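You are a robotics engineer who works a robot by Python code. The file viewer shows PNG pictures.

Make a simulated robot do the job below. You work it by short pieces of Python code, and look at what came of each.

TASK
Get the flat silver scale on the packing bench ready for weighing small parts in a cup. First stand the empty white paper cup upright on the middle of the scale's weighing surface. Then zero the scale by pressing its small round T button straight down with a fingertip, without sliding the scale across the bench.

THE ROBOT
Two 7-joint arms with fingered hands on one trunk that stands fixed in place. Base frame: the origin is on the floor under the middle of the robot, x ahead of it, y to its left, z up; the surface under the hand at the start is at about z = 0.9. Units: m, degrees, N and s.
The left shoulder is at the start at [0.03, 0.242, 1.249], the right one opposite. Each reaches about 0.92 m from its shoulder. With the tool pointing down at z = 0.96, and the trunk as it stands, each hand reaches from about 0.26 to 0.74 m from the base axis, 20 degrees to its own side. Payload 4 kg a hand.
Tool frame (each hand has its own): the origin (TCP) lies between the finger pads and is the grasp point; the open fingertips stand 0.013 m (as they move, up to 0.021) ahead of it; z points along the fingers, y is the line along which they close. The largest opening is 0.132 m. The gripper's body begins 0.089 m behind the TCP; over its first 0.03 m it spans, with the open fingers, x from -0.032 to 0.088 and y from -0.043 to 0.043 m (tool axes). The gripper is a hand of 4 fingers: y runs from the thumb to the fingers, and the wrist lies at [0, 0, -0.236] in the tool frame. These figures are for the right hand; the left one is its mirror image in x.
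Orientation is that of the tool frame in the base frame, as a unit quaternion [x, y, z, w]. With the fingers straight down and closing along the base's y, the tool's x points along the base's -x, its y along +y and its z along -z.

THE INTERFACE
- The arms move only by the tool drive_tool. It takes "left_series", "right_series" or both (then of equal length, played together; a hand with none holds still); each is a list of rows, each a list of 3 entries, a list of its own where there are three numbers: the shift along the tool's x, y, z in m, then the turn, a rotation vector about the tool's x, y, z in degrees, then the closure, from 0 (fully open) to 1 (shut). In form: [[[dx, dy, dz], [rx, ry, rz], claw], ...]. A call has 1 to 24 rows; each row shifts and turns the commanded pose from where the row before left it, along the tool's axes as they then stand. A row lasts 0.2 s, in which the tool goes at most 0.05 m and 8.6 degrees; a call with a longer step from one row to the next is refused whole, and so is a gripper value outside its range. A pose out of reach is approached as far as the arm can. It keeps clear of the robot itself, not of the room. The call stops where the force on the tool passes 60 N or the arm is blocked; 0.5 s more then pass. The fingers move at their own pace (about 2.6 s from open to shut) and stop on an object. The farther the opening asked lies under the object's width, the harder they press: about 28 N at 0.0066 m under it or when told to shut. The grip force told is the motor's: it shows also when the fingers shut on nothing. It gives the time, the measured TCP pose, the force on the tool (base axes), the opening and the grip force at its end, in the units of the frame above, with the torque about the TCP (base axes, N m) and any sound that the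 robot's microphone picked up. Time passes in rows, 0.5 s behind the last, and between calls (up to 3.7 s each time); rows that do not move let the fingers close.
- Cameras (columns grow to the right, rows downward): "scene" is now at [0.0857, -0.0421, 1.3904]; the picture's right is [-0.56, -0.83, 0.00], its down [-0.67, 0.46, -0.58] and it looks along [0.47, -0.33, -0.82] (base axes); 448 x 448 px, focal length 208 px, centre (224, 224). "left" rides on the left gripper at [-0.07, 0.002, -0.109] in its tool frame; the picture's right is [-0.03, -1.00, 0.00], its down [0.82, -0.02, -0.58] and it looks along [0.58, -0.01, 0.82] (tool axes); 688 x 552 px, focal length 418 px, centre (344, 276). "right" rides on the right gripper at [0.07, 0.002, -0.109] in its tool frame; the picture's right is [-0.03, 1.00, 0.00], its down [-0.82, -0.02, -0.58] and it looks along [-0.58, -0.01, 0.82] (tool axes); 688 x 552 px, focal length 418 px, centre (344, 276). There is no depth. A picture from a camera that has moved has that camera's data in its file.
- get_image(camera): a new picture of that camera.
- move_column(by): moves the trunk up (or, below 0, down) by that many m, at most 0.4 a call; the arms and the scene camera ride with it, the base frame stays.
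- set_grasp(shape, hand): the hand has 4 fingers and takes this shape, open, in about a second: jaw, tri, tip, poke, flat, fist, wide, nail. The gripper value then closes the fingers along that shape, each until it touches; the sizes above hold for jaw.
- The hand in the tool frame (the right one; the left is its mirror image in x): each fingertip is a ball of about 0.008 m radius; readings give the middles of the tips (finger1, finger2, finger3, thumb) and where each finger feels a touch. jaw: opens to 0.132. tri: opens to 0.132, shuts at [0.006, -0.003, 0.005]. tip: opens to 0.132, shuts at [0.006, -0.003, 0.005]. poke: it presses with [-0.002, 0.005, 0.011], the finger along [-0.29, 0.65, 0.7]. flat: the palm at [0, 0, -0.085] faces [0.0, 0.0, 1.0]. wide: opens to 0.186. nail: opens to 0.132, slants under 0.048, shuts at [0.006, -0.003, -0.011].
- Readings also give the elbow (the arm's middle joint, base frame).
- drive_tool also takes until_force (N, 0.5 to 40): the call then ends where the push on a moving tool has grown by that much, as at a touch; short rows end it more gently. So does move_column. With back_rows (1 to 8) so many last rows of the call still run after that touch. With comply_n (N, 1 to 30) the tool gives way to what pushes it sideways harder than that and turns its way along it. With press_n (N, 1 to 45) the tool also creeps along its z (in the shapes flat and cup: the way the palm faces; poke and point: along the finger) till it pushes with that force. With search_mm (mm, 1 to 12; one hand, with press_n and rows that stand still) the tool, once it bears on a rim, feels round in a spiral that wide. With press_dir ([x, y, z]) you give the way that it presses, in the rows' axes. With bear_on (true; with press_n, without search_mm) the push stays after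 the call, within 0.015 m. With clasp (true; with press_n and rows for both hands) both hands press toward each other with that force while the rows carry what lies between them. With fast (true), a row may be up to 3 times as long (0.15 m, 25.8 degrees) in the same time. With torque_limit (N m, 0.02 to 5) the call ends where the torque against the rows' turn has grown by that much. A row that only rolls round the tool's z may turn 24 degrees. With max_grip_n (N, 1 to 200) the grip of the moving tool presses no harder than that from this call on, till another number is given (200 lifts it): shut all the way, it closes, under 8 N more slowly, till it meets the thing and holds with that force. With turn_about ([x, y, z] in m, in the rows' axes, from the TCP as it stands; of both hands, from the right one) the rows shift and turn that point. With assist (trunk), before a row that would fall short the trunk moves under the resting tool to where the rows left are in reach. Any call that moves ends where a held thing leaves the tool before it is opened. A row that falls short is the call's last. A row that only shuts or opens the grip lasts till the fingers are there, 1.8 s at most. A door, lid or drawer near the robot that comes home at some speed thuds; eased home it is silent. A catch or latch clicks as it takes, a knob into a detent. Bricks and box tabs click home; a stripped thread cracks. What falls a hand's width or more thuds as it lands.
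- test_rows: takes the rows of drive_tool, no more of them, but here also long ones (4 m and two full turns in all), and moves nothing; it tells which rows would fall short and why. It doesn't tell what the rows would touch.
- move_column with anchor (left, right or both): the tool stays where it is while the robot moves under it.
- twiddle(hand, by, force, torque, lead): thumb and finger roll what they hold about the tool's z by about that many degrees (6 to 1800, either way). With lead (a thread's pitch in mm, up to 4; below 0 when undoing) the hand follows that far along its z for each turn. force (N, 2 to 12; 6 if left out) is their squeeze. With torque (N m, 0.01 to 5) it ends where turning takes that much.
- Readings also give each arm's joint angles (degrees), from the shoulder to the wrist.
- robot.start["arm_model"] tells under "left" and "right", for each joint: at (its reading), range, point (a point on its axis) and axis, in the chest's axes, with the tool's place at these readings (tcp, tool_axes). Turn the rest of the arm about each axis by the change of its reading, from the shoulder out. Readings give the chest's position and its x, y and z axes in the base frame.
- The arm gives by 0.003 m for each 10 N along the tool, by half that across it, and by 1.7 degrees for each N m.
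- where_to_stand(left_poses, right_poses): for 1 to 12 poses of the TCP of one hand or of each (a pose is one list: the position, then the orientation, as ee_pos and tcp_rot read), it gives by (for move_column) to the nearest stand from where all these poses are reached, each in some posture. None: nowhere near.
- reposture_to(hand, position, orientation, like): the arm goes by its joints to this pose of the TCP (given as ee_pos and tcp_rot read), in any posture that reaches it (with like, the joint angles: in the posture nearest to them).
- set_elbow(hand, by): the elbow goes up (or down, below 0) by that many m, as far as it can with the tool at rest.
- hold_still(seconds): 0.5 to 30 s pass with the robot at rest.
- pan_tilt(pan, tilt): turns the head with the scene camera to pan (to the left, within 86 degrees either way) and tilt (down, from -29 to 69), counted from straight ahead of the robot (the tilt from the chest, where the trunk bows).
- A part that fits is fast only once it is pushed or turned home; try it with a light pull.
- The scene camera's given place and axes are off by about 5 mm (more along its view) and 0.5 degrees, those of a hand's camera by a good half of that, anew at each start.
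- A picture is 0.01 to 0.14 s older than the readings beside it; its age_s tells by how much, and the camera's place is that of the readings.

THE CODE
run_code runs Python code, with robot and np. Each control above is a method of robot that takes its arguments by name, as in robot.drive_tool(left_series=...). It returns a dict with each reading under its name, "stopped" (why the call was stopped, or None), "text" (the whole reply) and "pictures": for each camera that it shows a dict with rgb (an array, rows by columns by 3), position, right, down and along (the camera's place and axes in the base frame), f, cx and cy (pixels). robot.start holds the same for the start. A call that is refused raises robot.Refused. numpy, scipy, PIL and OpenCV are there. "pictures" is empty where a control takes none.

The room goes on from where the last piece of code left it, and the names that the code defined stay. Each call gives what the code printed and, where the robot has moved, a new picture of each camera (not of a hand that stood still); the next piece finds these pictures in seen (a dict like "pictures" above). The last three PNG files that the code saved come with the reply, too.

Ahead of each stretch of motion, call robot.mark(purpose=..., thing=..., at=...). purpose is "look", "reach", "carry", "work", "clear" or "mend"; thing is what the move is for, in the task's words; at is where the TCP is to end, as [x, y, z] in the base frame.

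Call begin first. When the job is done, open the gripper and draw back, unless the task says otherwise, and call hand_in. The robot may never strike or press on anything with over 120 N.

Request:
begin()

```text
The code runs in /workdir/runs/start0.
time: 0.0
left_ee_pos: [0.3986, -0.0146, 1.1658]
left_tcp_rot: [-0.001, 1.0, -0.001, 0.0]
left_contact_force: [0.0, 0.1, 0.1]
left_torque: [0.0, 0.0, 0.01]
left_grip_width: 0.1318
left_gripper_force: 0.0
left_shape: jaw
left_fingertips: [[-0.0178, 0.0737, 0.0053], [0.0175, 0.074, 0.0044], [0.0177, -0.074, 0.0054], [-0.0183, -0.0737, 0.0047]]
left_joint angles: [105.2, 14.9, -79.2, 102.3, -74.4, 100.8, 0.1]
left_elbow: [0.3683, 0.3031, 1.3324]
right_ee_pos: [0.3922, -0.4598, 1.1359]
right_tcp_rot: [0.001, 1.0, 0.0, 0.0]
right_contact_force: [0.1, 0.2, -0.3]
right_torque: [-0.02, 0.01, -0.04]
right_grip_width: 0.1317
right_gripper_force: 0.1
right_shape: jaw
right_fingertips: [[0.0182, 0.0748, 0.0047], [-0.0179, 0.0737, 0.0051], [-0.0184, -0.0741, 0.0052], [0.0178, -0.0739, 0.0046]]
right_joint angles: [-4.7, 116.6, 8.8, 110.4, -64.7, 82.1, 112.3]
right_elbow: [0.0823, -0.555, 1.4064]
trunk travel left (down, up): [-0.475, 0.28]
chest position: [0.0107, -0.0004, 1.2476]
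chest axes: [[0.9993, 0.0, -0.0374], [0.0, 1.0, 0.0001], [0.0374, 0.0, 0.9993]]
head pan, tilt: [-34.4, 54.8]
at 0 s; pictures: scene, right, left
```

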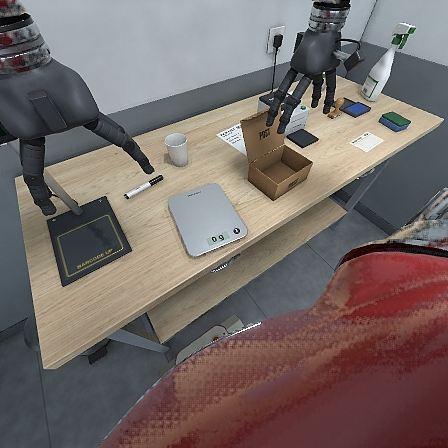

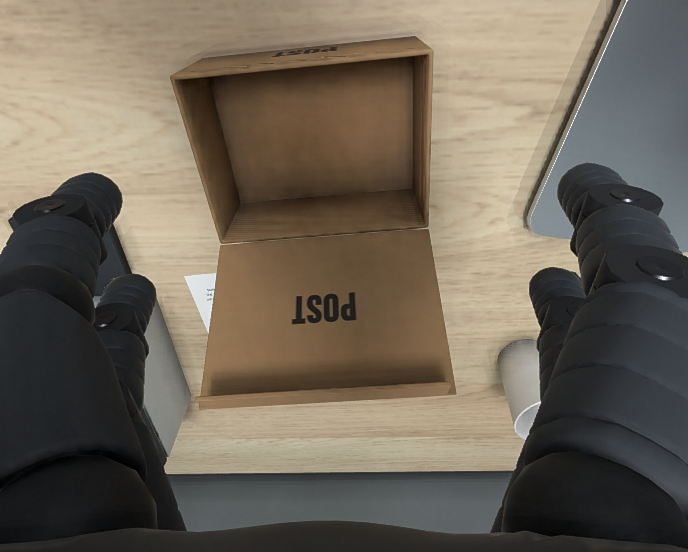

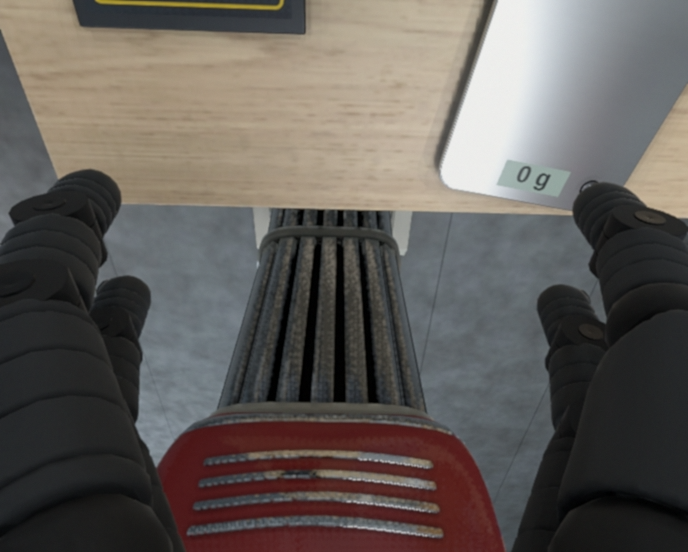

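```python
from PIL import Image
import cv2
print(robot.start.keys())
P=robot.start['pictures']
for k,v in P.items():
    print(k,{a:(b if a!='rgb' else b.shape) for a,b in v.items()})
def crop(p,x0,y0,x1,y1,s,name,grid=True):
    im=cv2.resize(p['rgb'][y0:y1,x0:x1],None,fx=s,fy=s,interpolation=cv2.INTER_CUBIC).copy()
    if grid:
        st=10 if s>=6 else 20 if s>=3 else 50
        for x in range((x0//st+1)*st,x1,st):
            X=int((x-x0+.5)*s); cv2.line(im,(X,0),(X,8),(255,0,0),1); cv2.putText(im,str(x),(X-12,20),0,.35,(255,0,0),1)
        for y in range((y0//st+1)*st,y1,st):
            Y=int((y-y0+.5)*s); cv2.line(im,(0,Y),(8,Y),(255,0,0),1); cv2.putText(im,str(y),(10,Y+4),0,.35,(255,0,0),1)
    Image.fromarray(im).save(name)
crop(P['scene'],140,115,270,275,7,'a.png')
crop(P['scene'],0,0,448,400,2,'b.png')
print(robot.start['arm_model'])
```

```text
dict_keys(['stopped', 'text', 'time', 'left_ee_pos', 'left_tcp_rot', 'left_contact_force', 'left_torque', 'left_grip_width', 'left_gripper_force', 'left_shape', 'left_fingertips', 'left_joint angles', 'left_elbow', 'right_ee_pos', 'right_tcp_rot', 'right_contact_force', 'right_torque', 'right_grip_width', 'right_gripper_force', 'right_shape', 'right_fingertips', 'right_joint angles', 'right_elbow', 'trunk travel left (down, up)', 'chest position', 'chest axes', 'head pan, tilt', 'pictures', 'arm_model'])
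scene {'position': array([ 0.0857, -0.0421,  1.3904]), 'right': array([-5.649e-01, -8.252e-01,  4.000e-04]), 'down': array([-0.6749,  0.4618, -0.5755]), 'along': array([ 0.4747, -0.3253, -0.8178]), 'f': 207.9, 'cx': 224.0, 'cy': 224.0, 'age_s': 0.048, 'rgb': (448, 448, 3)}
right {'position': array([ 0.3229, -0.4574,  1.2454]), 'right': array([0.0277, 0.9997, 0.001 ]), 'down': array([ 0.8167, -0.0231,  0.5765]), 'along': array([ 0.5763, -0.0151, -0.8171]), 'f': 417.9, 'cx': 344.0, 'cy': 276.0, 'age_s': 0.04, 'rgb': (552, 688, 3)}
left {'position': array([ 0.4681, -0.0113,  1.2747]), 'right': array([ 0.028 , -0.9996, -0.0015]), 'down': array([-0.816 , -0.0237,  0.5776]), 'along': array([-0.5774, -0.015 , -0.8164]), 'f': 417.9, 'cx': 344.0, 'cy': 276.0, 'age_s': 0.049, 'rgb': (552, 688, 3)}
{'left': {'at': [105.18, 14.94, -79.17, 102.27, -74.37, 100.83, 0.12], 'range': [[-66.0, 170.0], [-23.0, 147.0], [-147.0, 147.0], [2.0, 144.0], [-164.0, 164.0], [-115.0, 115.0], [-172.0, 172.0]], 'point': [[0.019, 0.1705, 0.0015], [0.019, 0.2425, 0.0015], [0.1179, 0.2698, 0.0284], [0.3547, 0.3044, 0.0988], [0.3833, 0.2033, 0.1277], [0.3816, -0.0146, 0.1695], [0.3837, -0.0147, 0.1145]], 'axis': [[0.0, -1.0, 0.0001], [-0.2625, 0.0, 0.9649], [-0.9323, -0.2579, -0.2536], [0.3045, -0.1816, -0.935], [0.0076, 0.9821, -0.1883], [0.9993, -0.0005, 0.0375], [-0.0375, 0.0005, 0.9993]], 'slides': [False, False, False, False, False, False, False], 'tcp': [0.3905, -0.0148, -0.0667], 'tool_axes': [[-0.9993, -0.0016, -0.0375], [-0.0015, 1.0, -0.0006], [0.0375, -0.0005, -0.9993]]}, 'right': {'at': [-4.71, 116.63, 8.82, 110.35, -64.67, 82.1, 112.31], 'range': [[-66.0, 170.0], [-23.0, 147.0], [-147.0, 147.0], [2.0, 144.0], [-164.0, 164.0], [-115.0, 115.0], [-172.0, 172.0]], 'point': [[0.019, -0.1704, 0.0015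], [0.019, -0.2423, 0.0015], [0.0229, -0.3372, 0.0489], [0.0627, -0.5563, 0.1612], [0.1706, -0.5422, 0.164], [0.3751, -0.4589, 0.1412], [0.3771, -0.4589, 0.0863]], 'axis': [[0.0, -1.0, 0.0001], [-0.9967, 0.0, 0.0814], [0.0365, -0.8939, 0.4467], [-0.081, 0.4429, 0.8929], [0.9212, 0.3754, -0.1026], [-0.3787, 0.9254, -0.0142], [0.0378, 0.0002, -0.9993]], 'slides': [False, False, False, False, False, False, False], 'tcp': [0.384, -0.4588, -0.095], 'tool_axes': [[-0.9993, 0.0007, -0.0378], [0.0007, 1.0, 0.0002], [0.0378, 0.0002, -0.9993]]}}
at 0 s; pictures: a.png, b.png
```

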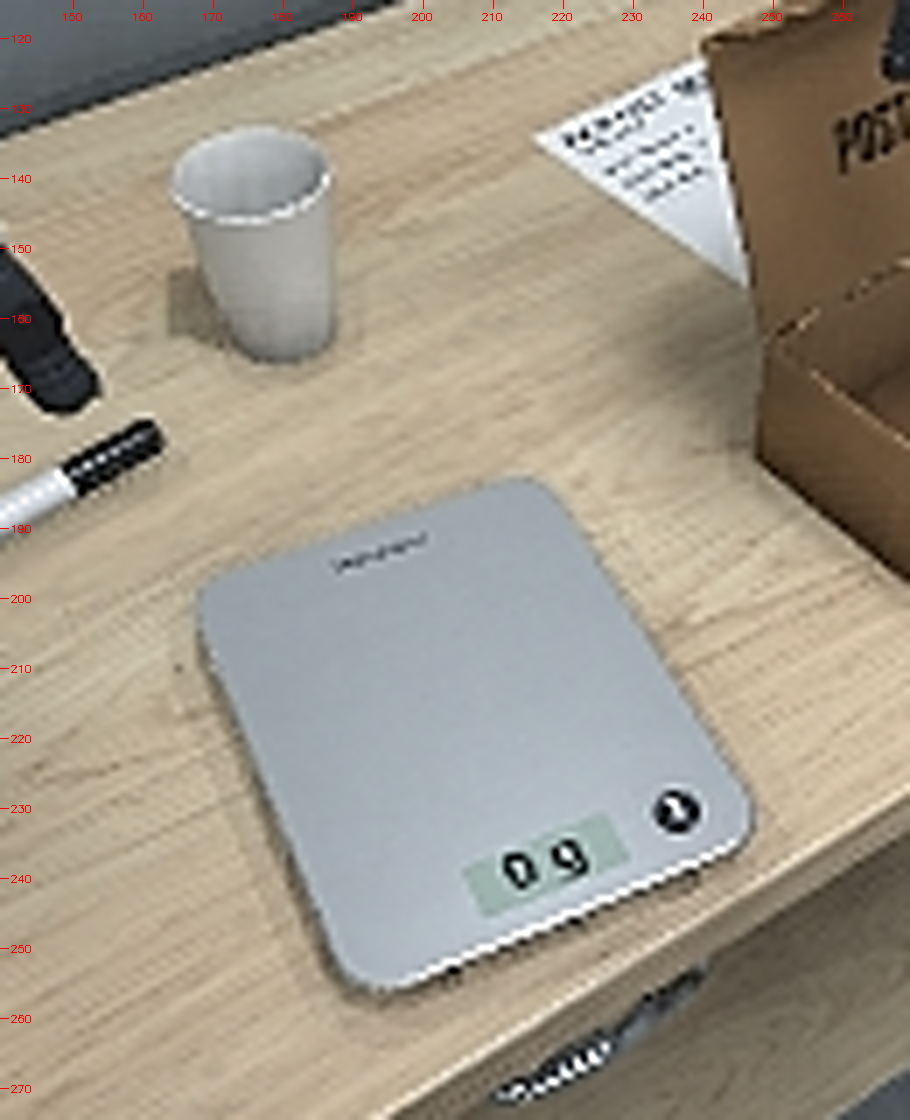

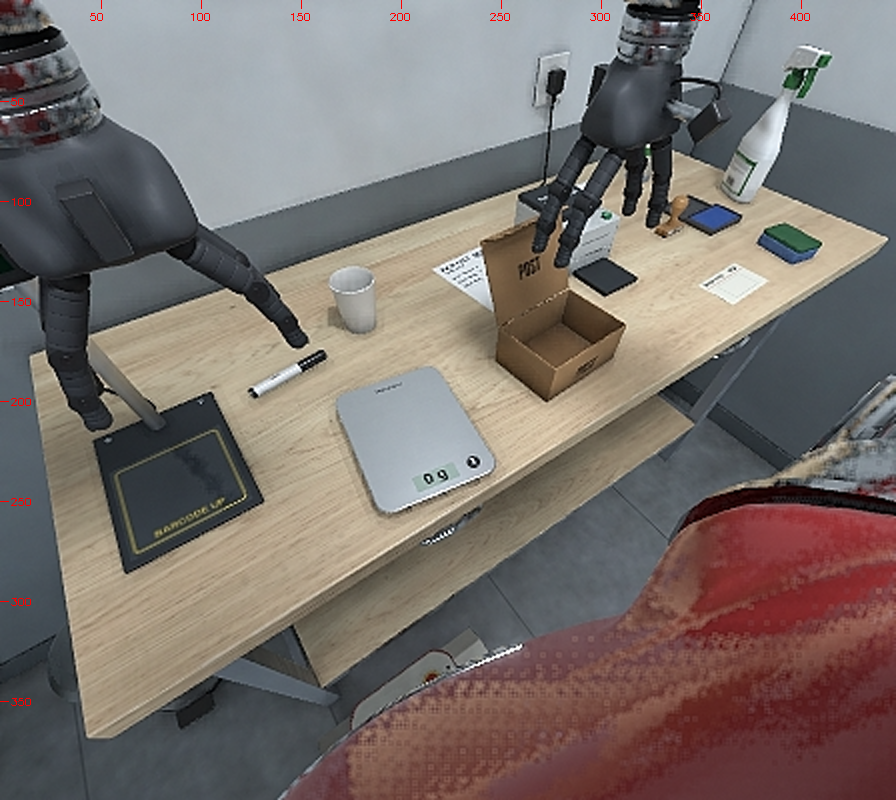

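```python
crop(P['left'],420,100,688,240,4,'a.png')
crop(P['right'],470,180,620,460,4,'b.png')
crop(P['scene'],155,125,200,175,18,'c.png')
def ray(p,u,v):
    d=p['along']+p['right']*(u-p['cx'])/p['f']+p['down']*(v-p['cy'])/p['f']
    return p['position'],d/np.linalg.norm(d)
def onz(p,u,v,z):
    o,d=ray(p,u,v); return o+d*(z-o[2])/d[2]
def tri(*obs):
    A=np.zeros((3,3));b=np.zeros(3)
    for p,u,v in obs:
        o,d=ray(p,u,v);M=np.eye(3)-np.outer(d,d);A+=M;b+=M@o
    x=np.linalg.solve(A,b)
    return x,[np.linalg.norm(np.cross(x-ray(*o)[0],ray(*o)[1])) for o in obs]
def proj(p,X):
    d=np.array(X)-p['position'];z=d@p['along']
    return np.array([p['cx']+p['f']*(d@p['right'])/z,p['cy']+p['f']*(d@p['down'])/z])
np.set_printoptions(precision=4,suppress=True)
S=P['scene'];L=P['left'];R_=P['right']
print(tri((S,217.5,238),(L,534,179)))
print(tri((S,236.5,230.5),(L,590,188)))
print(onz(S,180,160,.9),onz(R_,520,360,.9))
```

```text
(array([ 0.3291, -0.1861,  0.9221]), [np.float64(0.00261366839875267), np.float64(0.0026136683987527543)])
(array([ 0.3208, -0.2417,  0.9193]), [np.float64(0.0033559233786403853), np.float64(0.0033559233786404556)])
[ 0.6996 -0.2662  0.9   ] [ 0.6936 -0.2596  0.9   ]
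at 0 s; pictures: a.png, b.png, c.png
```

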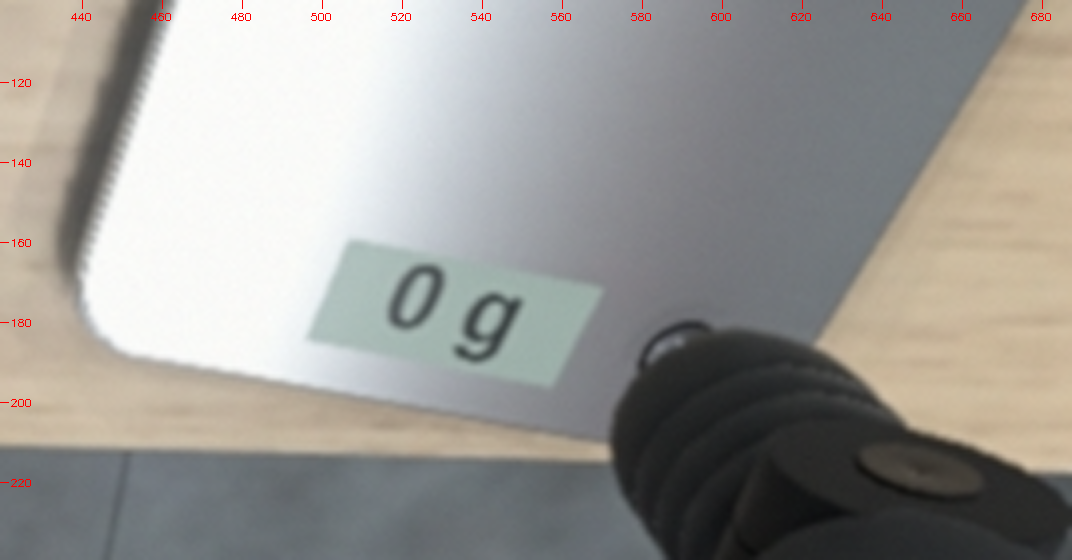

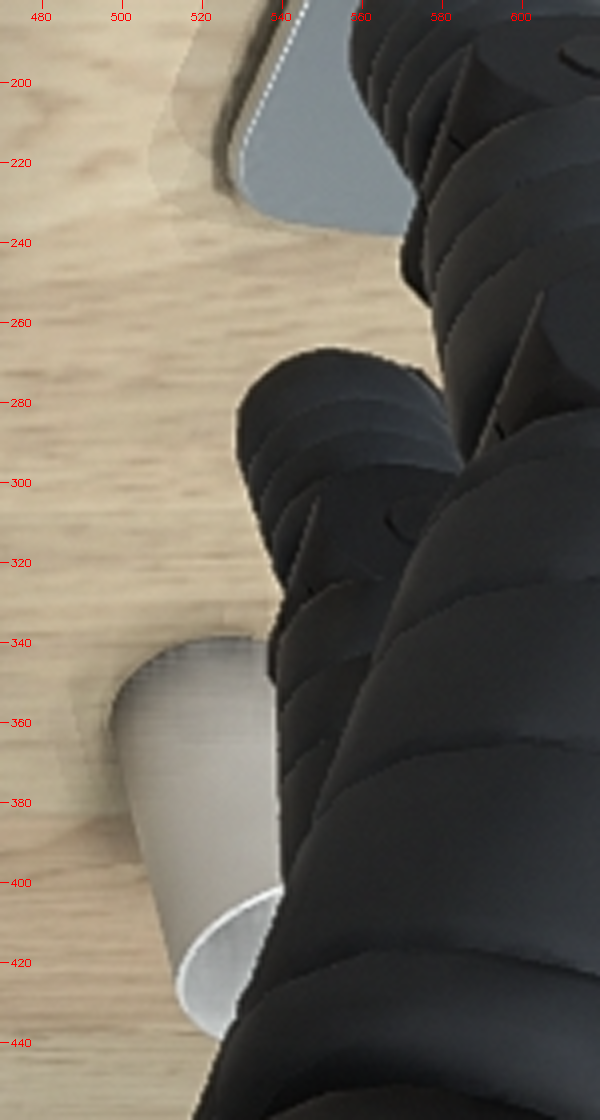

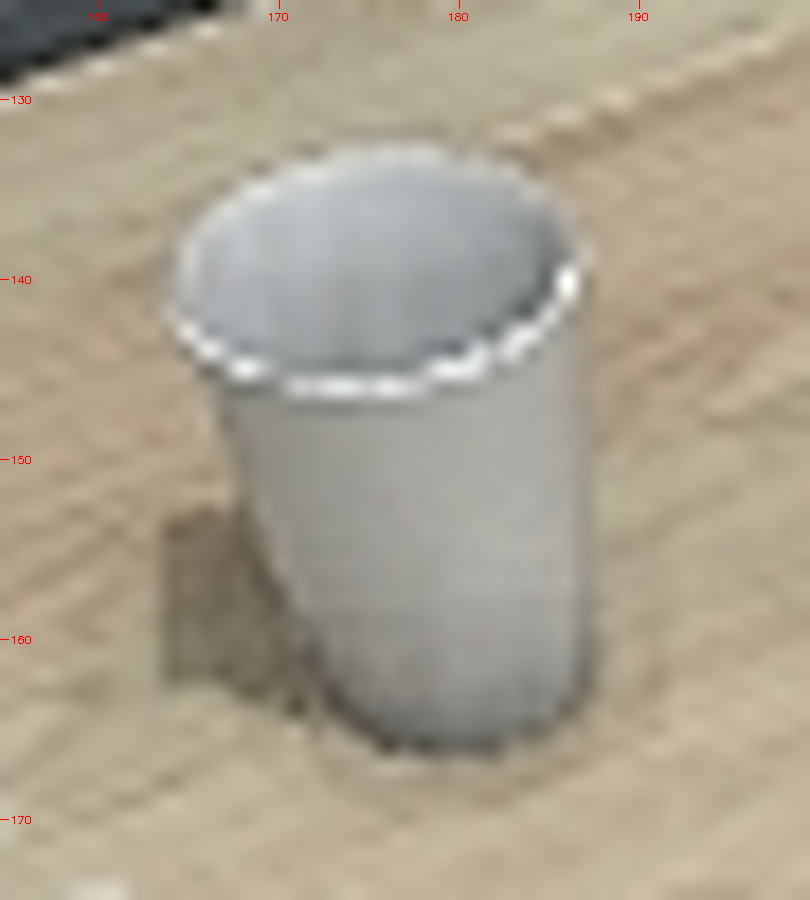

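```python
from scipy.optimize import least_squares
def cz(x0,y0,s,pts): return [(x0+x/s-.5,y0+y/s-.5) for x,y in pts]
rimS=cz(155,125,18,[(175,300),(190,250),(260,192),(390,152),(490,168),(555,210),(575,260),(560,305),(470,365),(350,387),(245,370),(195,340)])
botS=cz(155,125,18,[(335,700),(380,738),(450,750),(520,742),(570,718),(590,685)])
rimR=cz(470,180,4,[(280,888),(240,902),(200,935),(180,975),(185,1010),(215,1035)])
botR=cz(470,180,4,[(110,715),(125,680),(160,652),(210,638),(255,637)])
th=np.linspace(0,2*np.pi,720)
def circ(p,c,r):
    X=np.stack([c[0]+r*np.cos(th),c[1]+r*np.sin(th),np.full_like(th,c[2])],1)
    d=X-p['position'];z=d@p['along']
    return np.stack([p['cx']+p['f']*(d@p['right'])/z,p['cy']+p['f']*(d@p['down'])/z],1)
def dist(p,c,r,pts):
    C=circ(p,c,r);return [np.min(np.linalg.norm(C-np.array(q),axis=1)) for q in pts]
def res(a,z0=None):
    x,y,zb,zt,rb,rt=a
    if z0: zb=z0
    return np.array(dist(S,(x,y,zt),rt,rimS)+dist(S,(x,y,zb),rb,botS)+[d/2 for d in dist(R_,(x,y,zt),rt,rimR)+dist(R_,(x,y,zb),rb,botR)])
for z0 in (None,.9):
    r=least_squares(res,[.69,-.26,.9,.99,.027,.037],args=(z0,),diff_step=1e-3);print(r.x,r.cost)
def res2(a,z0):
    x,y,zt,rb,rt=a
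    return np.array(dist(S,(x,y,zt),rt,rimS)+dist(S,(x,y,z0),rb,botS))
r=least_squares(res2,[.69,-.26,.99,.027,.037],args=(.9,),diff_step=1e-3);print(r.x,r.cost)
# display corners
dS=cz(140,115,7,[(462,868),(608,815),(631,860),(485,917)]); dL=cz(420,100,4,[(349,239),(604,286),(553,388),(306,339)])
for a,b in zip(dS,dL): print(tri((S,*a),(L,*b)))
for q in cz(140,115,7,[(188,587),(530,466),(765,842),(362,1008),(678,811)]): print(onz(S,*q,.92))
print(onz(R_,530,231,.92),onz(R_,621,0,.92),onz(L,441,185,.92),onz(L,497,0,.92),onz(L,688,82,.92))
# box lid, scanner
print('lid',tri((S,240.3,121),(R_,455,394)))
print('box',tri((S,274.5,186),(R_,431,49)))
```

```text
[ 0.686  -0.2614  0.9011  0.9904  0.0267  0.0363] 4.133598142290883
[ 0.6865 -0.2614 -0.6284  0.9901  0.0261  0.0363] 4.1901069117796474
[ 0.6914 -0.2626  0.989   0.0268  0.0364] 0.26827251914939665
(array([ 0.3459, -0.1587,  0.9211]), [np.float64(0.003474215753885886), np.float64(0.003474215753886043)])
(array([ 0.3359, -0.2189,  0.9182]), [np.float64(0.0031586549654538994), np.float64(0.0031586549654539797)])
(array([ 0.3127, -0.2134,  0.9215]), [np.float64(0.002984833173314773), np.float64(0.0029848331733147108)])
(array([ 0.323 , -0.1546,  0.9217]), [np.float64(0.0034447078381789485), np.float64(0.0034447078381787993)])
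[ 0.5357 -0.1387  0.92  ]
[ 0.515  -0.3017  0.92  ]
[ 0.2923 -0.2639  0.92  ]
[ 0.3184 -0.1031  0.92  ]
[ 0.3225 -0.2449  0.92  ]
[ 0.5083 -0.2973  0.92  ] [ 0.3379 -0.2772  0.92  ] [ 0.3201 -0.1023  0.92  ] [ 0.4597 -0.1194  0.92  ] [ 0.4108 -0.2814  0.92  ]
lid (array([ 0.5242, -0.3972,  1.0844]), [np.float64(0.0005154640353470866), np.float64(0.0005154640353471433)])
box (array([ 0.3585, -0.4058,  0.9661]), [np.float64(0.0015746059818331024), np.float64(0.0015746059818329671)])
at 0 s; pictures: none, as the robot has not moved
```

```python
from scipy.spatial.transform import Rotation as Rot, Slerp
from scipy.interpolate import CubicSpline, PchipInterpolator
last=robot.start
def pose(h='right'): return np.array(last[h+'_ee_pos']),Rot.from_quat(last[h+'_tcp_rot'])
DOWN=Rot.from_quat([0,1,0,0])
def ori(tilt,yaw=0): return Rot.from_euler('z',yaw,degrees=True)*Rot.from_euler('y',-tilt,degrees=True)*DOWN
def rows_from(p0,R0,ps,Rs,cl):
    rows=[]
    for p,R,c in zip(ps,Rs,cl):
        rows.append([R0.inv().apply(p-p0).tolist(),(R0.inv()*R).as_rotvec(degrees=True).tolist(),float(c)])
        p0,R0=p,R
    return rows
def path(wps,R1,n,c0,c1=None,h='right',start=None,ease=True,rot_span=(0,1)):
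    p0,R0=start if start else pose(h)
    W=np.array([p0]+[np.array(w,float) for w in wps])
    d=np.r_[0,np.cumsum(np.linalg.norm(np.diff(W,axis=0),axis=1))];d/=d[-1]
    f=PchipInterpolator(d,W) if len(W)>2 else (lambda s:W[0]+np.outer(s,W[1]-W[0]))
    t=np.arange(1,n+1)/n
    s=(0.5*t+0.5*(3*t**2-2*t**3)) if ease else t
    ps=f(s); sr=np.clip((s-rot_span[0])/(rot_span[1]-rot_span[0]),0,1)
    Rs=Slerp([0,1],Rot.concatenate([R0,R1]))(sr)
    cl=c0+(s*((c1 if c1 is not None else c0)-c0))
    rows=rows_from(p0,R0,ps,Rs,cl)
    print('max step',max(np.linalg.norm(r[0]) for r in rows),max(np.linalg.norm(r[1]) for r in rows))
    return rows
print(ori(20).as_matrix())
for tilt in (0,10,20,30):
    R=ori(tilt);p0,R0=pose()
    ps=np.array([[.5,-.29,1.13],[.66,-.262,1.06],[.688,-.262,.968],[.688,-.262,1.03],[.424,-.203,1.03],[.424,-.203,.988],[.40,-.21,1.08],[.322,-.243,1.05],[.322,-.243,.93]])
    r=robot.test_rows(right_series=rows_from(p0,R0,ps,[R]*7+[DOWN]*2,[0]*9))
    print(tilt,r['text'])
```

```text
[[-0.9397  0.      0.342 ]
 [ 0.      1.      0.    ]
 [-0.342   0.     -0.9397]]
0 right hand would fall short: row 2, 3, 4, 5 (row 2: joint 1, 2 at its end (1 is at the shoulder); short by 0.046 m and 0.0 degrees; another posture of the arm reaches the last pose; with assist the robot looks for a place from which the rows are in reach)
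right fingertips at the last pose, as now bent (base frame): [[0.302, -0.168, 0.927], [0.338, -0.168, 0.927], [0.338, -0.316, 0.927], [0.302, -0.316, 0.927]]
10 right hand would fall short: row 2, 3, 4 (row 2: joint 1, 2 at its end (1 is at the shoulder); short by 0.007 m and 0.0 degrees; another posture of the arm reaches the last pose; with assist the robot looks for a place from which the rows are in reach)
right fingertips at the last pose, as now bent (base frame): [[0.302, -0.168, 0.927], [0.338, -0.168, 0.927], [0.338, -0.316, 0.927], [0.302, -0.316, 0.927]]
20 right hand would fall short: row 3, 4, 6, 7 (row 3: joint 1, 2 at its end (1 is at the shoulder); short by 0.043 m and 0.0 degrees; another posture of the arm reaches the last pose; with assist the robot looks for a place from which the rows are in reach)
right fingertips at the last pose, as now bent (base frame): [[0.302, -0.168, 0.927], [0.338, -0.168, 0.927], [0.338, -0.316, 0.927], [0.302, -0.316, 0.927]]
30 right hand would fall short: row 3, 5, 6, 7, 8 (row 3: joint 1, 2 at its end (1 is at the shoulder); short by 0.01 m and 0.0 degrees; another posture of the arm reaches the last pose; with assist the robot looks for a place from which the rows are in reach)
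right fingertips at the last pose, as now bent (base frame): [[0.302, -0.168, 0.927], [0.338, -0.168, 0.927], [0.338, -0.316, 0.927], [0.302, -0.316, 0.927]]
at 0 s; pictures: scene
```

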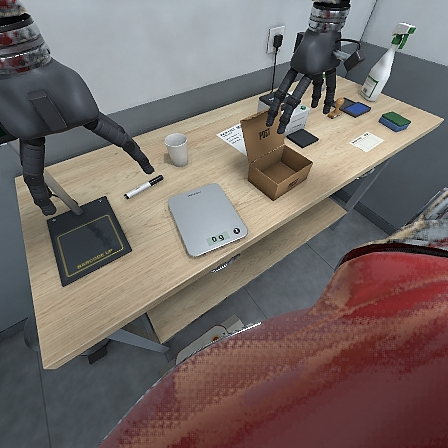

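```python
AM=robot.start['arm_model']
def fk(q,h='right',rd=None):
    rd=rd or last
    m=AM[h];Rm=np.eye(3);t=np.zeros(3);pts=[]
    for i in range(7):
        a=np.array(m['axis'][i]);p=np.array(m['point'][i])
        pts.append(Rm@p+t)
        Ri=Rot.from_rotvec(a/np.linalg.norm(a)*np.radians(q[i]-m['at'][i])).as_matrix()
        t=Rm@(p-Ri@p)+t;Rm=Rm@Ri
    C=np.array(rd['chest axes']).T;c=np.array(rd['chest position'])
    tcp=C@(Rm@np.array(m['tcp'])+t)+c
    Rt=C@Rm@np.array(m['tool_axes']).T
    return tcp,Rot.from_matrix(Rt),[C@p+c for p in pts]
q0=np.array(last['right_joint angles'])
print(fk(q0)[0],fk(q0)[1].as_quat(),fk(q0)[2][3])
C=np.array(last['chest axes']);print(C)
lim=np.array(AM['right']['range'])
def ik(p,R,qi,h='right',w=1e-4,elz=None):
    def f(q):
        t,Rt,pts=fk(q,h)
        e=np.r_[(t-p),0.3*(Rt*R.inv()).as_rotvec(),w*np.radians(q-qi)]
        if elz is not None: e=np.r_[e,0.02*(pts[3][2]-elz)]
        return e
    r=least_squares(f,np.clip(qi,lim[:,0]+1,lim[:,1]-1),bounds=(lim[:,0],lim[:,1]))
    t,Rt,pts=fk(r.x,h)
    return r.x,np.linalg.norm(t-p),pts[3]
np.set_printoptions(precision=3,suppress=True,linewidth=160)
for ez in (1.4,1.35,1.3,1.25,1.2,1.15):
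    print('start',ez,*ik(*pose(),q0,elz=ez))
for tilt in (10,20,30):
  for p in ([.688,-.262,.968],[.424,-.203,.988]):
    for ez in (1.3,1.2,1.1):
        print(tilt,p,ez,*ik(np.array(p),ori(tilt),np.array([50,50,-60,70,-50,60,60.]),elz=ez))
```

```text
[ 0.3907 -0.4591  1.138 ] [-0.0001  1.      0.0001  0.    ] [ 0.0793 -0.5568  1.4061]
[[ 0.9993  0.     -0.0374]
 [ 0.      1.      0.0001]
 [ 0.0374  0.      0.9993]]
start 1.4 [ -5.663 115.513  10.183 110.183 -65.653  82.9   112.814] 3.2322638703705635e-09 [ 0.081 -0.56   1.4  ]
start 1.35 [-13.435 106.609  24.707 110.183 -72.074  92.229 116.419] 4.5331526758089405e-08 [ 0.087 -0.578  1.35 ]
start 1.3 [-39.504  99.66   57.139 110.18  -77.804 101.526 118.936] 2.015579903876625e-07 [ 0.099 -0.587  1.301]
start 1.25 [-65.999  98.289  86.667 110.178 -80.482 106.064 119.831] 4.058306944532525e-06 [ 0.106 -0.588  1.277]
start 1.2 [-66.     98.287  86.668 110.18  -80.483 106.064 119.831] 1.1552631118631611e-05 [ 0.106 -0.588  1.277]
start 1.15 [-65.999  98.285  86.666 110.181 -80.483 106.062 119.831] 1.906588485185399e-05 [ 0.106 -0.588  1.277]
10 [0.688, -0.262, 0.968] 1.3 [ 104.229   25.861 -126.136   60.22   -68.9     61.085  118.249] 4.9017907703641846e-08 [ 0.355 -0.374  1.3  ]
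10 [0.688, -0.262, 0.968] 1.2 [  82.374   30.207  -78.943   60.229 -105.219   82.371  119.398] 3.361181621472963e-08 [ 0.347 -0.394  1.2  ]
10 [0.688, -0.262, 0.968] 1.1 [  62.178   15.972  -26.873   60.229 -148.903  102.604  104.273] 3.066189795407747e-07 [ 0.342 -0.327  1.101]
10 [0.424, -0.203, 0.988] 1.3 [ 106.985   51.116 -112.39   127.595  -99.114   73.454  167.212] 1.1529639213024252e-07 [ 0.269 -0.5    1.3  ]
10 [0.424, -0.203, 0.988] 1.2 [  79.014   53.035  -80.093  127.597 -106.182   91.419  163.166] 9.537841017240731e-08 [ 0.262 -0.507  1.2  ]
10 [0.424, -0.203, 0.988] 1.1 [  53.99    45.38   -50.471  127.597 -115.387  109.39   156.268] 8.229480934539366e-08 [ 0.251 -0.478  1.1  ]
20 [0.688, -0.262, 0.968] 1.3 [ 104.67    32.795 -122.911   73.931  -85.62    52.822  131.539] 7.414396892993957e-08 [ 0.337 -0.412  1.3  ]
20 [0.688, -0.262, 0.968] 1.2 [  82.076   37.051  -82.63    73.936 -110.296   73.08   128.38 ] 5.409731664972854e-08 [ 0.327 -0.431  1.2  ]
20 [0.688, -0.262, 0.968] 1.1 [  60.833   27.496  -41.957   73.936 -136.667   91.395  116.252] 6.36135421664787e-08 [ 0.318 -0.388  1.1  ]
20 [0.424, -0.203, 0.988] 1.3 [  91.411   55.606  -96.994  135.003 -115.51    81.715  172.   ] 6.218708596198035e-05 [ 0.255 -0.517  1.242]
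20 [0.424, -0.203, 0.988] 1.2 [  78.67    55.582  -82.801  135.014 -117.727   88.594  168.582] 1.1940000970721513e-07 [ 0.25  -0.517  1.2  ]
20 [0.424, -0.203, 0.988] 1.1 [  51.867   48.655  -52.341  135.013 -125.089  104.795  158.681] 9.205710507295769e-08 [ 0.234 -0.492  1.1  ]
30 [0.688, -0.262, 0.968] 1.3 [ 105.364   37.232 -124.078   84.356 -103.055   45.564  146.712] 1.1660220485563516e-07 [ 0.323 -0.436  1.3  ]
30 [0.688, -0.262, 0.968] 1.2 [  81.825   42.245  -86.451   84.358 -119.075   64.427  137.901] 7.826983676544507e-08 [ 0.308 -0.458  1.2  ]
30 [0.688, -0.262, 0.968] 1.1 [  59.11    34.899  -49.173   84.358 -136.714   80.786  124.663] 4.737886779450361e-08 [ 0.295 -0.426  1.1  ]
30 [0.424, -0.203, 0.988] 1.3 [  71.93    57.101  -80.452  141.355 -132.382   89.712  172.   ] 8.340938496726353e-05 [ 0.236 -0.523  1.178]
30 [0.424, -0.203, 0.988] 1.2 [  71.848   57.079  -80.375  141.363 -132.412   89.765  171.999] 1.5168857338763404e-05 [ 0.236 -0.523  1.178]
30 [0.424, -0.203, 0.988] 1.1 [  49.632   51.815  -55.848  141.364 -137.081  100.304  161.568] 1.0680966503739496e-07 [ 0.218 -0.505  1.1  ]
at 0 s; pictures: none, as the robot has not moved
```

```python
for tilt,yaw,pp in ((20,15,[.66,-.268,1.08]),(15,20,[.66,-.268,1.09])):
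  for ez in (1.33,1.27,1.2):
    q1,e,el=ik(np.array(pp),ori(tilt,yaw),np.array([80,40,-80,70,-100,70,110.]),elz=ez)
    print(tilt,yaw,ez,q1,e,el)
    for s in np.linspace(0,1,9):
        t,Rt,pts=fk(q0+(q1-q0)*s)
        print('   ',round(s,2),t,Rt.apply([0,0,1]),'elbow',pts[3],'wrist',pts[5])
print(robot.where_to_stand(right_poses=[[.688,-.262,.968]+ori(20,15).as_quat().tolist(),[.424,-.203,.988]+ori(20,15).as_quat().tolist()])['text'])
```

```text
20 15 1.33 [ 111.09    41.656 -111.693   81.209  -82.433   65.142  113.147] 2.8704845677677863e-08 [ 0.301 -0.456  1.33 ]
    0.0 [ 0.391 -0.459  1.138] [ 0.  0. -1.] elbow [ 0.079 -0.557  1.406] wrist [ 0.391 -0.459  1.374]
    0.12 [ 0.391 -0.499  1.11 ] [ 0.089  0.133 -0.987] elbow [ 0.047 -0.581  1.353] wrist [ 0.37  -0.53   1.344]
    0.25 [ 0.406 -0.505  1.069] [ 0.156  0.261 -0.953] elbow [ 0.042 -0.595  1.294] wrist [ 0.369 -0.567  1.294]
    0.38 [ 0.438 -0.48   1.028] [ 0.19   0.369 -0.91 ] elbow [ 0.066 -0.596  1.241] wrist [ 0.393 -0.567  1.243]
    0.5 [ 0.482 -0.431  1.   ] [ 0.193  0.439 -0.878] elbow [ 0.112 -0.585  1.207] wrist [ 0.436 -0.535  1.208]
    0.62 [ 0.529 -0.371  0.991] [ 0.18   0.454 -0.873] elbow [ 0.17  -0.565  1.198] wrist [ 0.487 -0.478  1.198]
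    0.75 [ 0.574 -0.315  1.001] [ 0.18   0.402 -0.898] elbow [ 0.229 -0.535  1.218] wrist [ 0.532 -0.41   1.213]
    0.88 [ 0.617 -0.278  1.029] [ 0.224  0.278 -0.934] elbow [ 0.276 -0.498  1.264] wrist [ 0.564 -0.343  1.25 ]
    1.0 [ 0.66  -0.268  1.08 ] [ 0.33   0.089 -0.94 ] elbow [ 0.301 -0.456  1.33 ] wrist [ 0.582 -0.289  1.302]
20 15 1.27 [ 96.311  43.542 -87.862  81.213 -95.577  77.02  113.367] 1.4153904403102993e-08 [ 0.307 -0.464  1.27 ]
    0.0 [ 0.391 -0.459  1.138] [ 0.  0. -1.] elbow [ 0.079 -0.557  1.406] wrist [ 0.391 -0.459  1.374]
    0.12 [ 0.393 -0.502  1.117] [ 0.086  0.095 -0.992] elbow [ 0.05  -0.581  1.355] wrist [ 0.373 -0.524  1.351]
    0.25 [ 0.406 -0.518  1.082] [ 0.15   0.188 -0.971] elbow [ 0.044 -0.594  1.299] wrist [ 0.371 -0.563  1.311]
    0.38 [ 0.434 -0.507  1.044] [ 0.188  0.271 -0.944] elbow [ 0.063 -0.596  1.246] wrist [ 0.389 -0.571  1.267]
    0.5 [ 0.475 -0.471  1.015] [ 0.202  0.33  -0.922] elbow [ 0.103 -0.588  1.207] wrist [ 0.427 -0.549  1.233]
    0.62 [ 0.523 -0.42   1.003] [ 0.204  0.35  -0.914] elbow [ 0.156 -0.569  1.188] wrist [ 0.475 -0.503  1.219]
    0.75 [ 0.572 -0.363  1.01 ] [ 0.211  0.319 -0.924] elbow [ 0.213 -0.541  1.192] wrist [ 0.523 -0.438  1.228]
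    0.88 [ 0.618 -0.309  1.035] [ 0.247  0.231 -0.941] elbow [ 0.267 -0.506  1.221] wrist [ 0.56  -0.364  1.258]
    1.0 [ 0.66  -0.268  1.08 ] [ 0.33   0.089 -0.94 ] elbow [ 0.307 -0.464  1.27 ] wrist [ 0.582 -0.289  1.302]
20 15 1.2 [  79.428   39.904  -60.158   81.215 -110.788   90.757  110.141] 2.6324857474772952e-08 [ 0.315 -0.449  1.2  ]
    0.0 [ 0.391 -0.459  1.138] [ 0.  0. -1.] elbow [ 0.079 -0.557  1.406] wrist [ 0.391 -0.459  1.374]
    0.12 [ 0.396 -0.504  1.122] [ 0.086  0.063 -0.994] elbow [ 0.054 -0.581  1.354] wrist [ 0.376 -0.519  1.357]
    0.25 [ 0.409 -0.526  1.092] [ 0.147  0.127 -0.981] elbow [ 0.049 -0.594  1.296] wrist [ 0.374 -0.556  1.323]
    0.38 [ 0.434 -0.525  1.057] [ 0.186  0.187 -0.965] elbow [ 0.066 -0.596  1.24 ] wrist [ 0.39  -0.569  1.285]
    0.5 [ 0.472 -0.5    1.028] [ 0.207  0.233 -0.95 ] elbow [ 0.102 -0.586  1.195] wrist [ 0.423 -0.555  1.252]
    0.62 [ 0.519 -0.456  1.012] [ 0.217  0.254 -0.943] elbow [ 0.151 -0.566  1.166] wrist [ 0.468 -0.516  1.235]
    0.75 [ 0.57  -0.398  1.015] [ 0.23   0.24  -0.943] elbow [ 0.209 -0.535  1.156] wrist [ 0.516 -0.455  1.238]
    0.88 [ 0.619 -0.334  1.038] [ 0.263  0.185 -0.947] elbow [ 0.265 -0.496  1.168] wrist [ 0.557 -0.377  1.262]
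    1.0 [ 0.66  -0.268  1.08 ] [ 0.33   0.089 -0.94 ] elbow [ 0.315 -0.449  1.2  ] wrist [ 0.582 -0.289  1.302]
15 20 1.33 [ 110.14    38.76  -109.207   74.491  -77.951   71.929  103.566] 2.5881293175611072e-08 [ 0.312 -0.441  1.33 ]
    0.0 [ 0.391 -0.459  1.138] [ 0.  0. -1.] elbow [ 0.079 -0.557  1.406] wrist [ 0.391 -0.459  1.374]
    0.12 [ 0.391 -0.5    1.111] [ 0.081  0.144 -0.986] elbow [ 0.047 -0.582  1.351] wrist [ 0.371 -0.534  1.344]
    0.25 [ 0.404 -0.508  1.069] [ 0.14   0.283 -0.949] elbow [ 0.044 -0.595  1.29 ] wrist [ 0.371 -0.575  1.294]
    0.38 [ 0.436 -0.483  1.028] [ 0.163  0.4   -0.902] elbow [ 0.07  -0.595  1.236] wrist [ 0.397 -0.578  1.241]
    0.5 [ 0.48  -0.434  1.   ] [ 0.151  0.475 -0.867] elbow [ 0.119 -0.583  1.201] wrist [ 0.444 -0.546  1.205]
    0.62 [ 0.528 -0.373  0.991] [ 0.122  0.489 -0.864] elbow [ 0.179 -0.56   1.193] wrist [ 0.499 -0.489  1.196]
    0.75 [ 0.574 -0.317  1.003] [ 0.106  0.43  -0.897] elbow [ 0.239 -0.527  1.215] wrist [ 0.549 -0.419  1.215]
    0.88 [ 0.617 -0.279  1.034] [ 0.14   0.294 -0.946] elbow [ 0.287 -0.487  1.263] wrist [ 0.584 -0.349  1.257]
    1.0 [ 0.66  -0.268  1.09 ] [ 0.243  0.089 -0.966] elbow [ 0.312 -0.441  1.33 ] wrist [ 0.603 -0.289  1.318]
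15 20 1.27 [ 95.756  40.087 -84.343  74.495 -93.196  83.943 104.518] 3.5374008773943228e-09 [ 0.319 -0.447  1.27 ]
    0.0 [ 0.391 -0.459  1.138] [ 0.  0. -1.] elbow [ 0.079 -0.557  1.406] wrist [ 0.391 -0.459  1.374]
    0.12 [ 0.393 -0.504  1.118] [ 0.082  0.103 -0.991] elbow [ 0.05  -0.581  1.353] wrist [ 0.374 -0.529  1.353]
    0.25 [ 0.406 -0.522  1.083] [ 0.139  0.205 -0.969] elbow [ 0.046 -0.594  1.294] wrist [ 0.373 -0.571  1.312]
    0.38 [ 0.433 -0.511  1.045] [ 0.168  0.297 -0.94 ] elbow [ 0.067 -0.596  1.24 ] wrist [ 0.394 -0.581  1.267]
    0.5 [ 0.475 -0.476  1.016] [ 0.17   0.361 -0.917] elbow [ 0.109 -0.585  1.2  ] wrist [ 0.435 -0.561  1.233]
    0.62 [ 0.524 -0.424  1.004] [ 0.155  0.382 -0.911] elbow [ 0.165 -0.564  1.181] wrist [ 0.487 -0.514  1.219]
    0.75 [ 0.573 -0.365  1.012] [ 0.146  0.347 -0.927] elbow [ 0.225 -0.533  1.188] wrist [ 0.539 -0.447  1.231]
    0.88 [ 0.619 -0.311  1.041] [ 0.168  0.247 -0.954] elbow [ 0.28  -0.493  1.219] wrist [ 0.579 -0.369  1.266]
    1.0 [ 0.66  -0.268  1.09 ] [ 0.243  0.089 -0.966] elbow [ 0.319 -0.447  1.27 ] wrist [ 0.603 -0.289  1.318]
15 20 1.2 [  79.637   35.371  -55.314   74.497 -111.579   98.236  101.388] 4.327868573204764e-08 [ 0.33  -0.427  1.2  ]
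    0.0 [ 0.391 -0.459  1.138] [ 0.  0. -1.] elbow [ 0.079 -0.557  1.406] wrist [ 0.391 -0.459  1.374]
    0.12 [ 0.397 -0.507  1.124] [ 0.086  0.067 -0.994] elbow [ 0.054 -0.582  1.351] wrist [ 0.376 -0.523  1.359]
    0.25 [ 0.409 -0.533  1.095] [ 0.144  0.136 -0.98 ] elbow [ 0.051 -0.595  1.29 ] wrist [ 0.375 -0.565  1.326]
    0.38 [ 0.435 -0.533  1.059] [ 0.176  0.202 -0.964] elbow [ 0.07  -0.595  1.232] wrist [ 0.393 -0.58   1.287]
    0.5 [ 0.473 -0.508  1.029] [ 0.185  0.253 -0.949] elbow [ 0.109 -0.583  1.185] wrist [ 0.43  -0.568  1.254]
    0.62 [ 0.522 -0.463  1.014] [ 0.18   0.278 -0.943] elbow [ 0.163 -0.559  1.156] wrist [ 0.479 -0.528  1.237]
    0.75 [ 0.573 -0.403  1.018] [ 0.176  0.263 -0.949] elbow [ 0.223 -0.524  1.149] wrist [ 0.531 -0.465  1.242]
    0.88 [ 0.621 -0.336  1.044] [ 0.191  0.2   -0.961] elbow [ 0.281 -0.479  1.165] wrist [ 0.576 -0.383  1.271]
    1.0 [ 0.66  -0.268  1.09 ] [ 0.243  0.089 -0.966] elbow [ 0.33  -0.427  1.2  ] wrist [ 0.603 -0.289  1.318]
by: -0.1
at 0 s; pictures: scene
```

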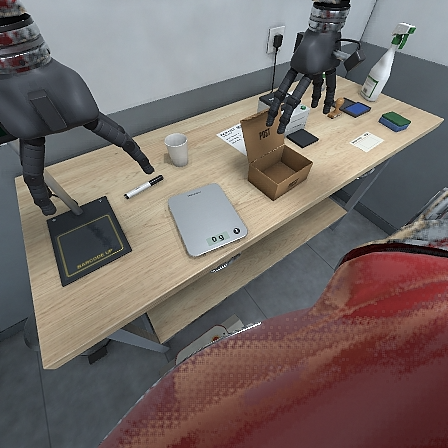

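```python
crop(S,230,95,330,210,8,'a.png');crop(R_,160,200,480,430,3,'b.png')
print('lid corner',tri((S,240.3,121),(R_,455,394)),onz(R_,199,408,1.085),onz(R_,449,383,1.085),onz(R_,449,383,1.1))
print('hinge',onz(R_,429,229,.966),onz(R_,221,243,.966))
hp=np.array([[sx*.026,sy*.082,.013] for sx in(-1,1) for sy in(-1,1)]+[[sx*.026,sy*.075,-.04] for sx in(-1,1) for sy in(-1,1)]+[[.09,0,-.089],[.09,.03,-.1],[.09,-.03,-.1],[0,0,.013]])
def boxd(X,lo,hi): return np.linalg.norm(np.maximum(0,np.maximum(np.array(lo)-X,X-np.array(hi))),axis=1).min()
def clear(qa,qb):
    m=9;zl=9;ml=9
    for s in np.linspace(0,1,21):
        t,Rt,pts=fk(qa+(qb-qa)*s);X=t+Rt.apply(hp)
        m=min(m,boxd(X,[.47,-.58,.9],[.54,-.395,1.10]));zl=min(zl,t[2]);ml=min(ml,boxd(X,[.36,-.1,1.15],[.49,.07,1.45]))
    return m,zl,ml
out=[]
for pp in ([.58,-.28,1.18],[.58,-.28,1.22],[.5,-.28,1.18],[.5,-.28,1.22],[.45,-.28,1.15],[.42,-.3,1.14],[.62,-.27,1.24]):
  for tilt,yaw in ((20,15),(35,15),(35,-10)):
    for ez in (1.33,1.25,1.18):
        q1,e,el=ik(np.array(pp),ori(tilt,yaw),np.array([80,50,-70,90,-100,80,130.]),elz=ez)
        if e<1e-3: out.append((clear(q0,q1),pp,tilt,yaw,ez,q1.round()))
out.sort(key=lambda o:-o[0][0])
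for o in out[:25]: print(np.array(o[0]),*o[1:])
```

```text
lid corner (array([ 0.524, -0.397,  1.084]), [np.float64(0.0005154640353470866), np.float64(0.0005154640353471433)]) [ 0.531 -0.551  1.085] [ 0.513 -0.402  1.085] [ 0.495 -0.407  1.1  ]
hinge [ 0.478 -0.397  0.966] [ 0.486 -0.557  0.966]
[0.05  1.084 0.118] [0.42, -0.3, 1.14] 35 -10 1.18 [  61.   63.  -35.  144. -113.  110.  162.]
[0.049 1.085 0.118] [0.42, -0.3, 1.14] 35 -10 1.25 [  87.   72.  -65.  144. -109.   97.  167.]
[0.041 1.075 0.118] [0.42, -0.3, 1.14] 35 -10 1.33 [ 134.   72. -116.  144. -106.   83.  171.]
[0.027 1.077 0.098] [0.45, -0.28, 1.15] 35 -10 1.18 [  67.   57.  -40.  138. -116.  112.  161.]
[0.027 1.079 0.098] [0.45, -0.28, 1.15] 35 -10 1.25 [  88.   65.  -65.  138. -110.  100.  167.]
[0.025 1.106 0.113] [0.42, -0.3, 1.14] 35 15 1.25 [ 80.  83. -59. 141. -99.  78. 134.]
[0.024 1.104 0.113] [0.42, -0.3, 1.14] 35 15 1.18 [  43.   72.  -16.  141. -103.   91.  131.]
[0.02  1.099 0.114] [0.42, -0.3, 1.14] 20 15 1.18 [ 61.  63. -30. 131. -95. 109. 132.]
[0.019 1.1   0.114] [0.42, -0.3, 1.14] 20 15 1.25 [ 86.  72. -61. 131. -90.  94. 132.]
[0.019 1.074 0.098] [0.45, -0.28, 1.15] 35 -10 1.33 [ 123.   66. -104.  138. -106.   85.  172.]
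[0.015 1.088 0.114] [0.42, -0.3, 1.14] 20 15 1.33 [ 136.   73. -117.  131.  -84.   79.  131.]
[0.015 1.102 0.097] [0.5, -0.28, 1.22] 35 -10 1.25 [  88.   55.  -54.  124. -109.  109.  157.]
[0.014 1.101 0.097] [0.5, -0.28, 1.22] 35 -10 1.18 [  80.   51.  -44.  124. -113.  115.  155.]
[0.013 1.122 0.095] [0.5, -0.28, 1.22] 35 15 1.25 [ 87.  64. -53. 122. -98.  93. 130.]
[0.011 1.118 0.095] [0.5, -0.28, 1.22] 35 15 1.18 [  68.   52.  -27.  122. -107.  109.  126.]
[0.009 1.1   0.093] [0.45, -0.28, 1.15] 35 15 1.25 [  86.   75.  -63.  136. -101.   81.  136.]
[0.009 1.098 0.093] [0.45, -0.28, 1.15] 35 15 1.18 [  57.   66.  -29.  136. -105.   94.  133.]
[0.008 1.082 0.113] [0.42, -0.3, 1.14] 35 15 1.33 [ 164.   79. -147.  141.  -97.   65.  136.]
[0.006 1.099 0.097] [0.5, -0.28, 1.22] 35 -10 1.33 [ 115.   60.  -87.  124. -101.   93.  162.]
[0.004 1.086 0.097] [0.5, -0.28, 1.18] 35 -10 1.25 [  89.   59.  -62.  127. -111.  102.  160.]
[0.004 1.093 0.093] [0.45, -0.28, 1.15] 20 15 1.18 [ 67.  56. -35. 125. -98. 111. 132.]
[0.004 1.095 0.093] [0.45, -0.28, 1.15] 20 15 1.25 [ 88.  66. -62. 125. -91.  97. 133.]
[0.003 1.082 0.097] [0.5, -0.28, 1.18] 35 -10 1.18 [  70.   50.  -39.  127. -119.  115.  154.]
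[0.001 1.087 0.093] [0.45, -0.28, 1.15] 20 15 1.33 [ 124.   67. -104.  125.  -85.   81.  133.]
[0.    1.114 0.095] [0.5, -0.28, 1.22] 20 15 1.18 [ 82.  50. -42. 110. -97. 115. 127.]
at 0 s; pictures: a.png, b.png
```

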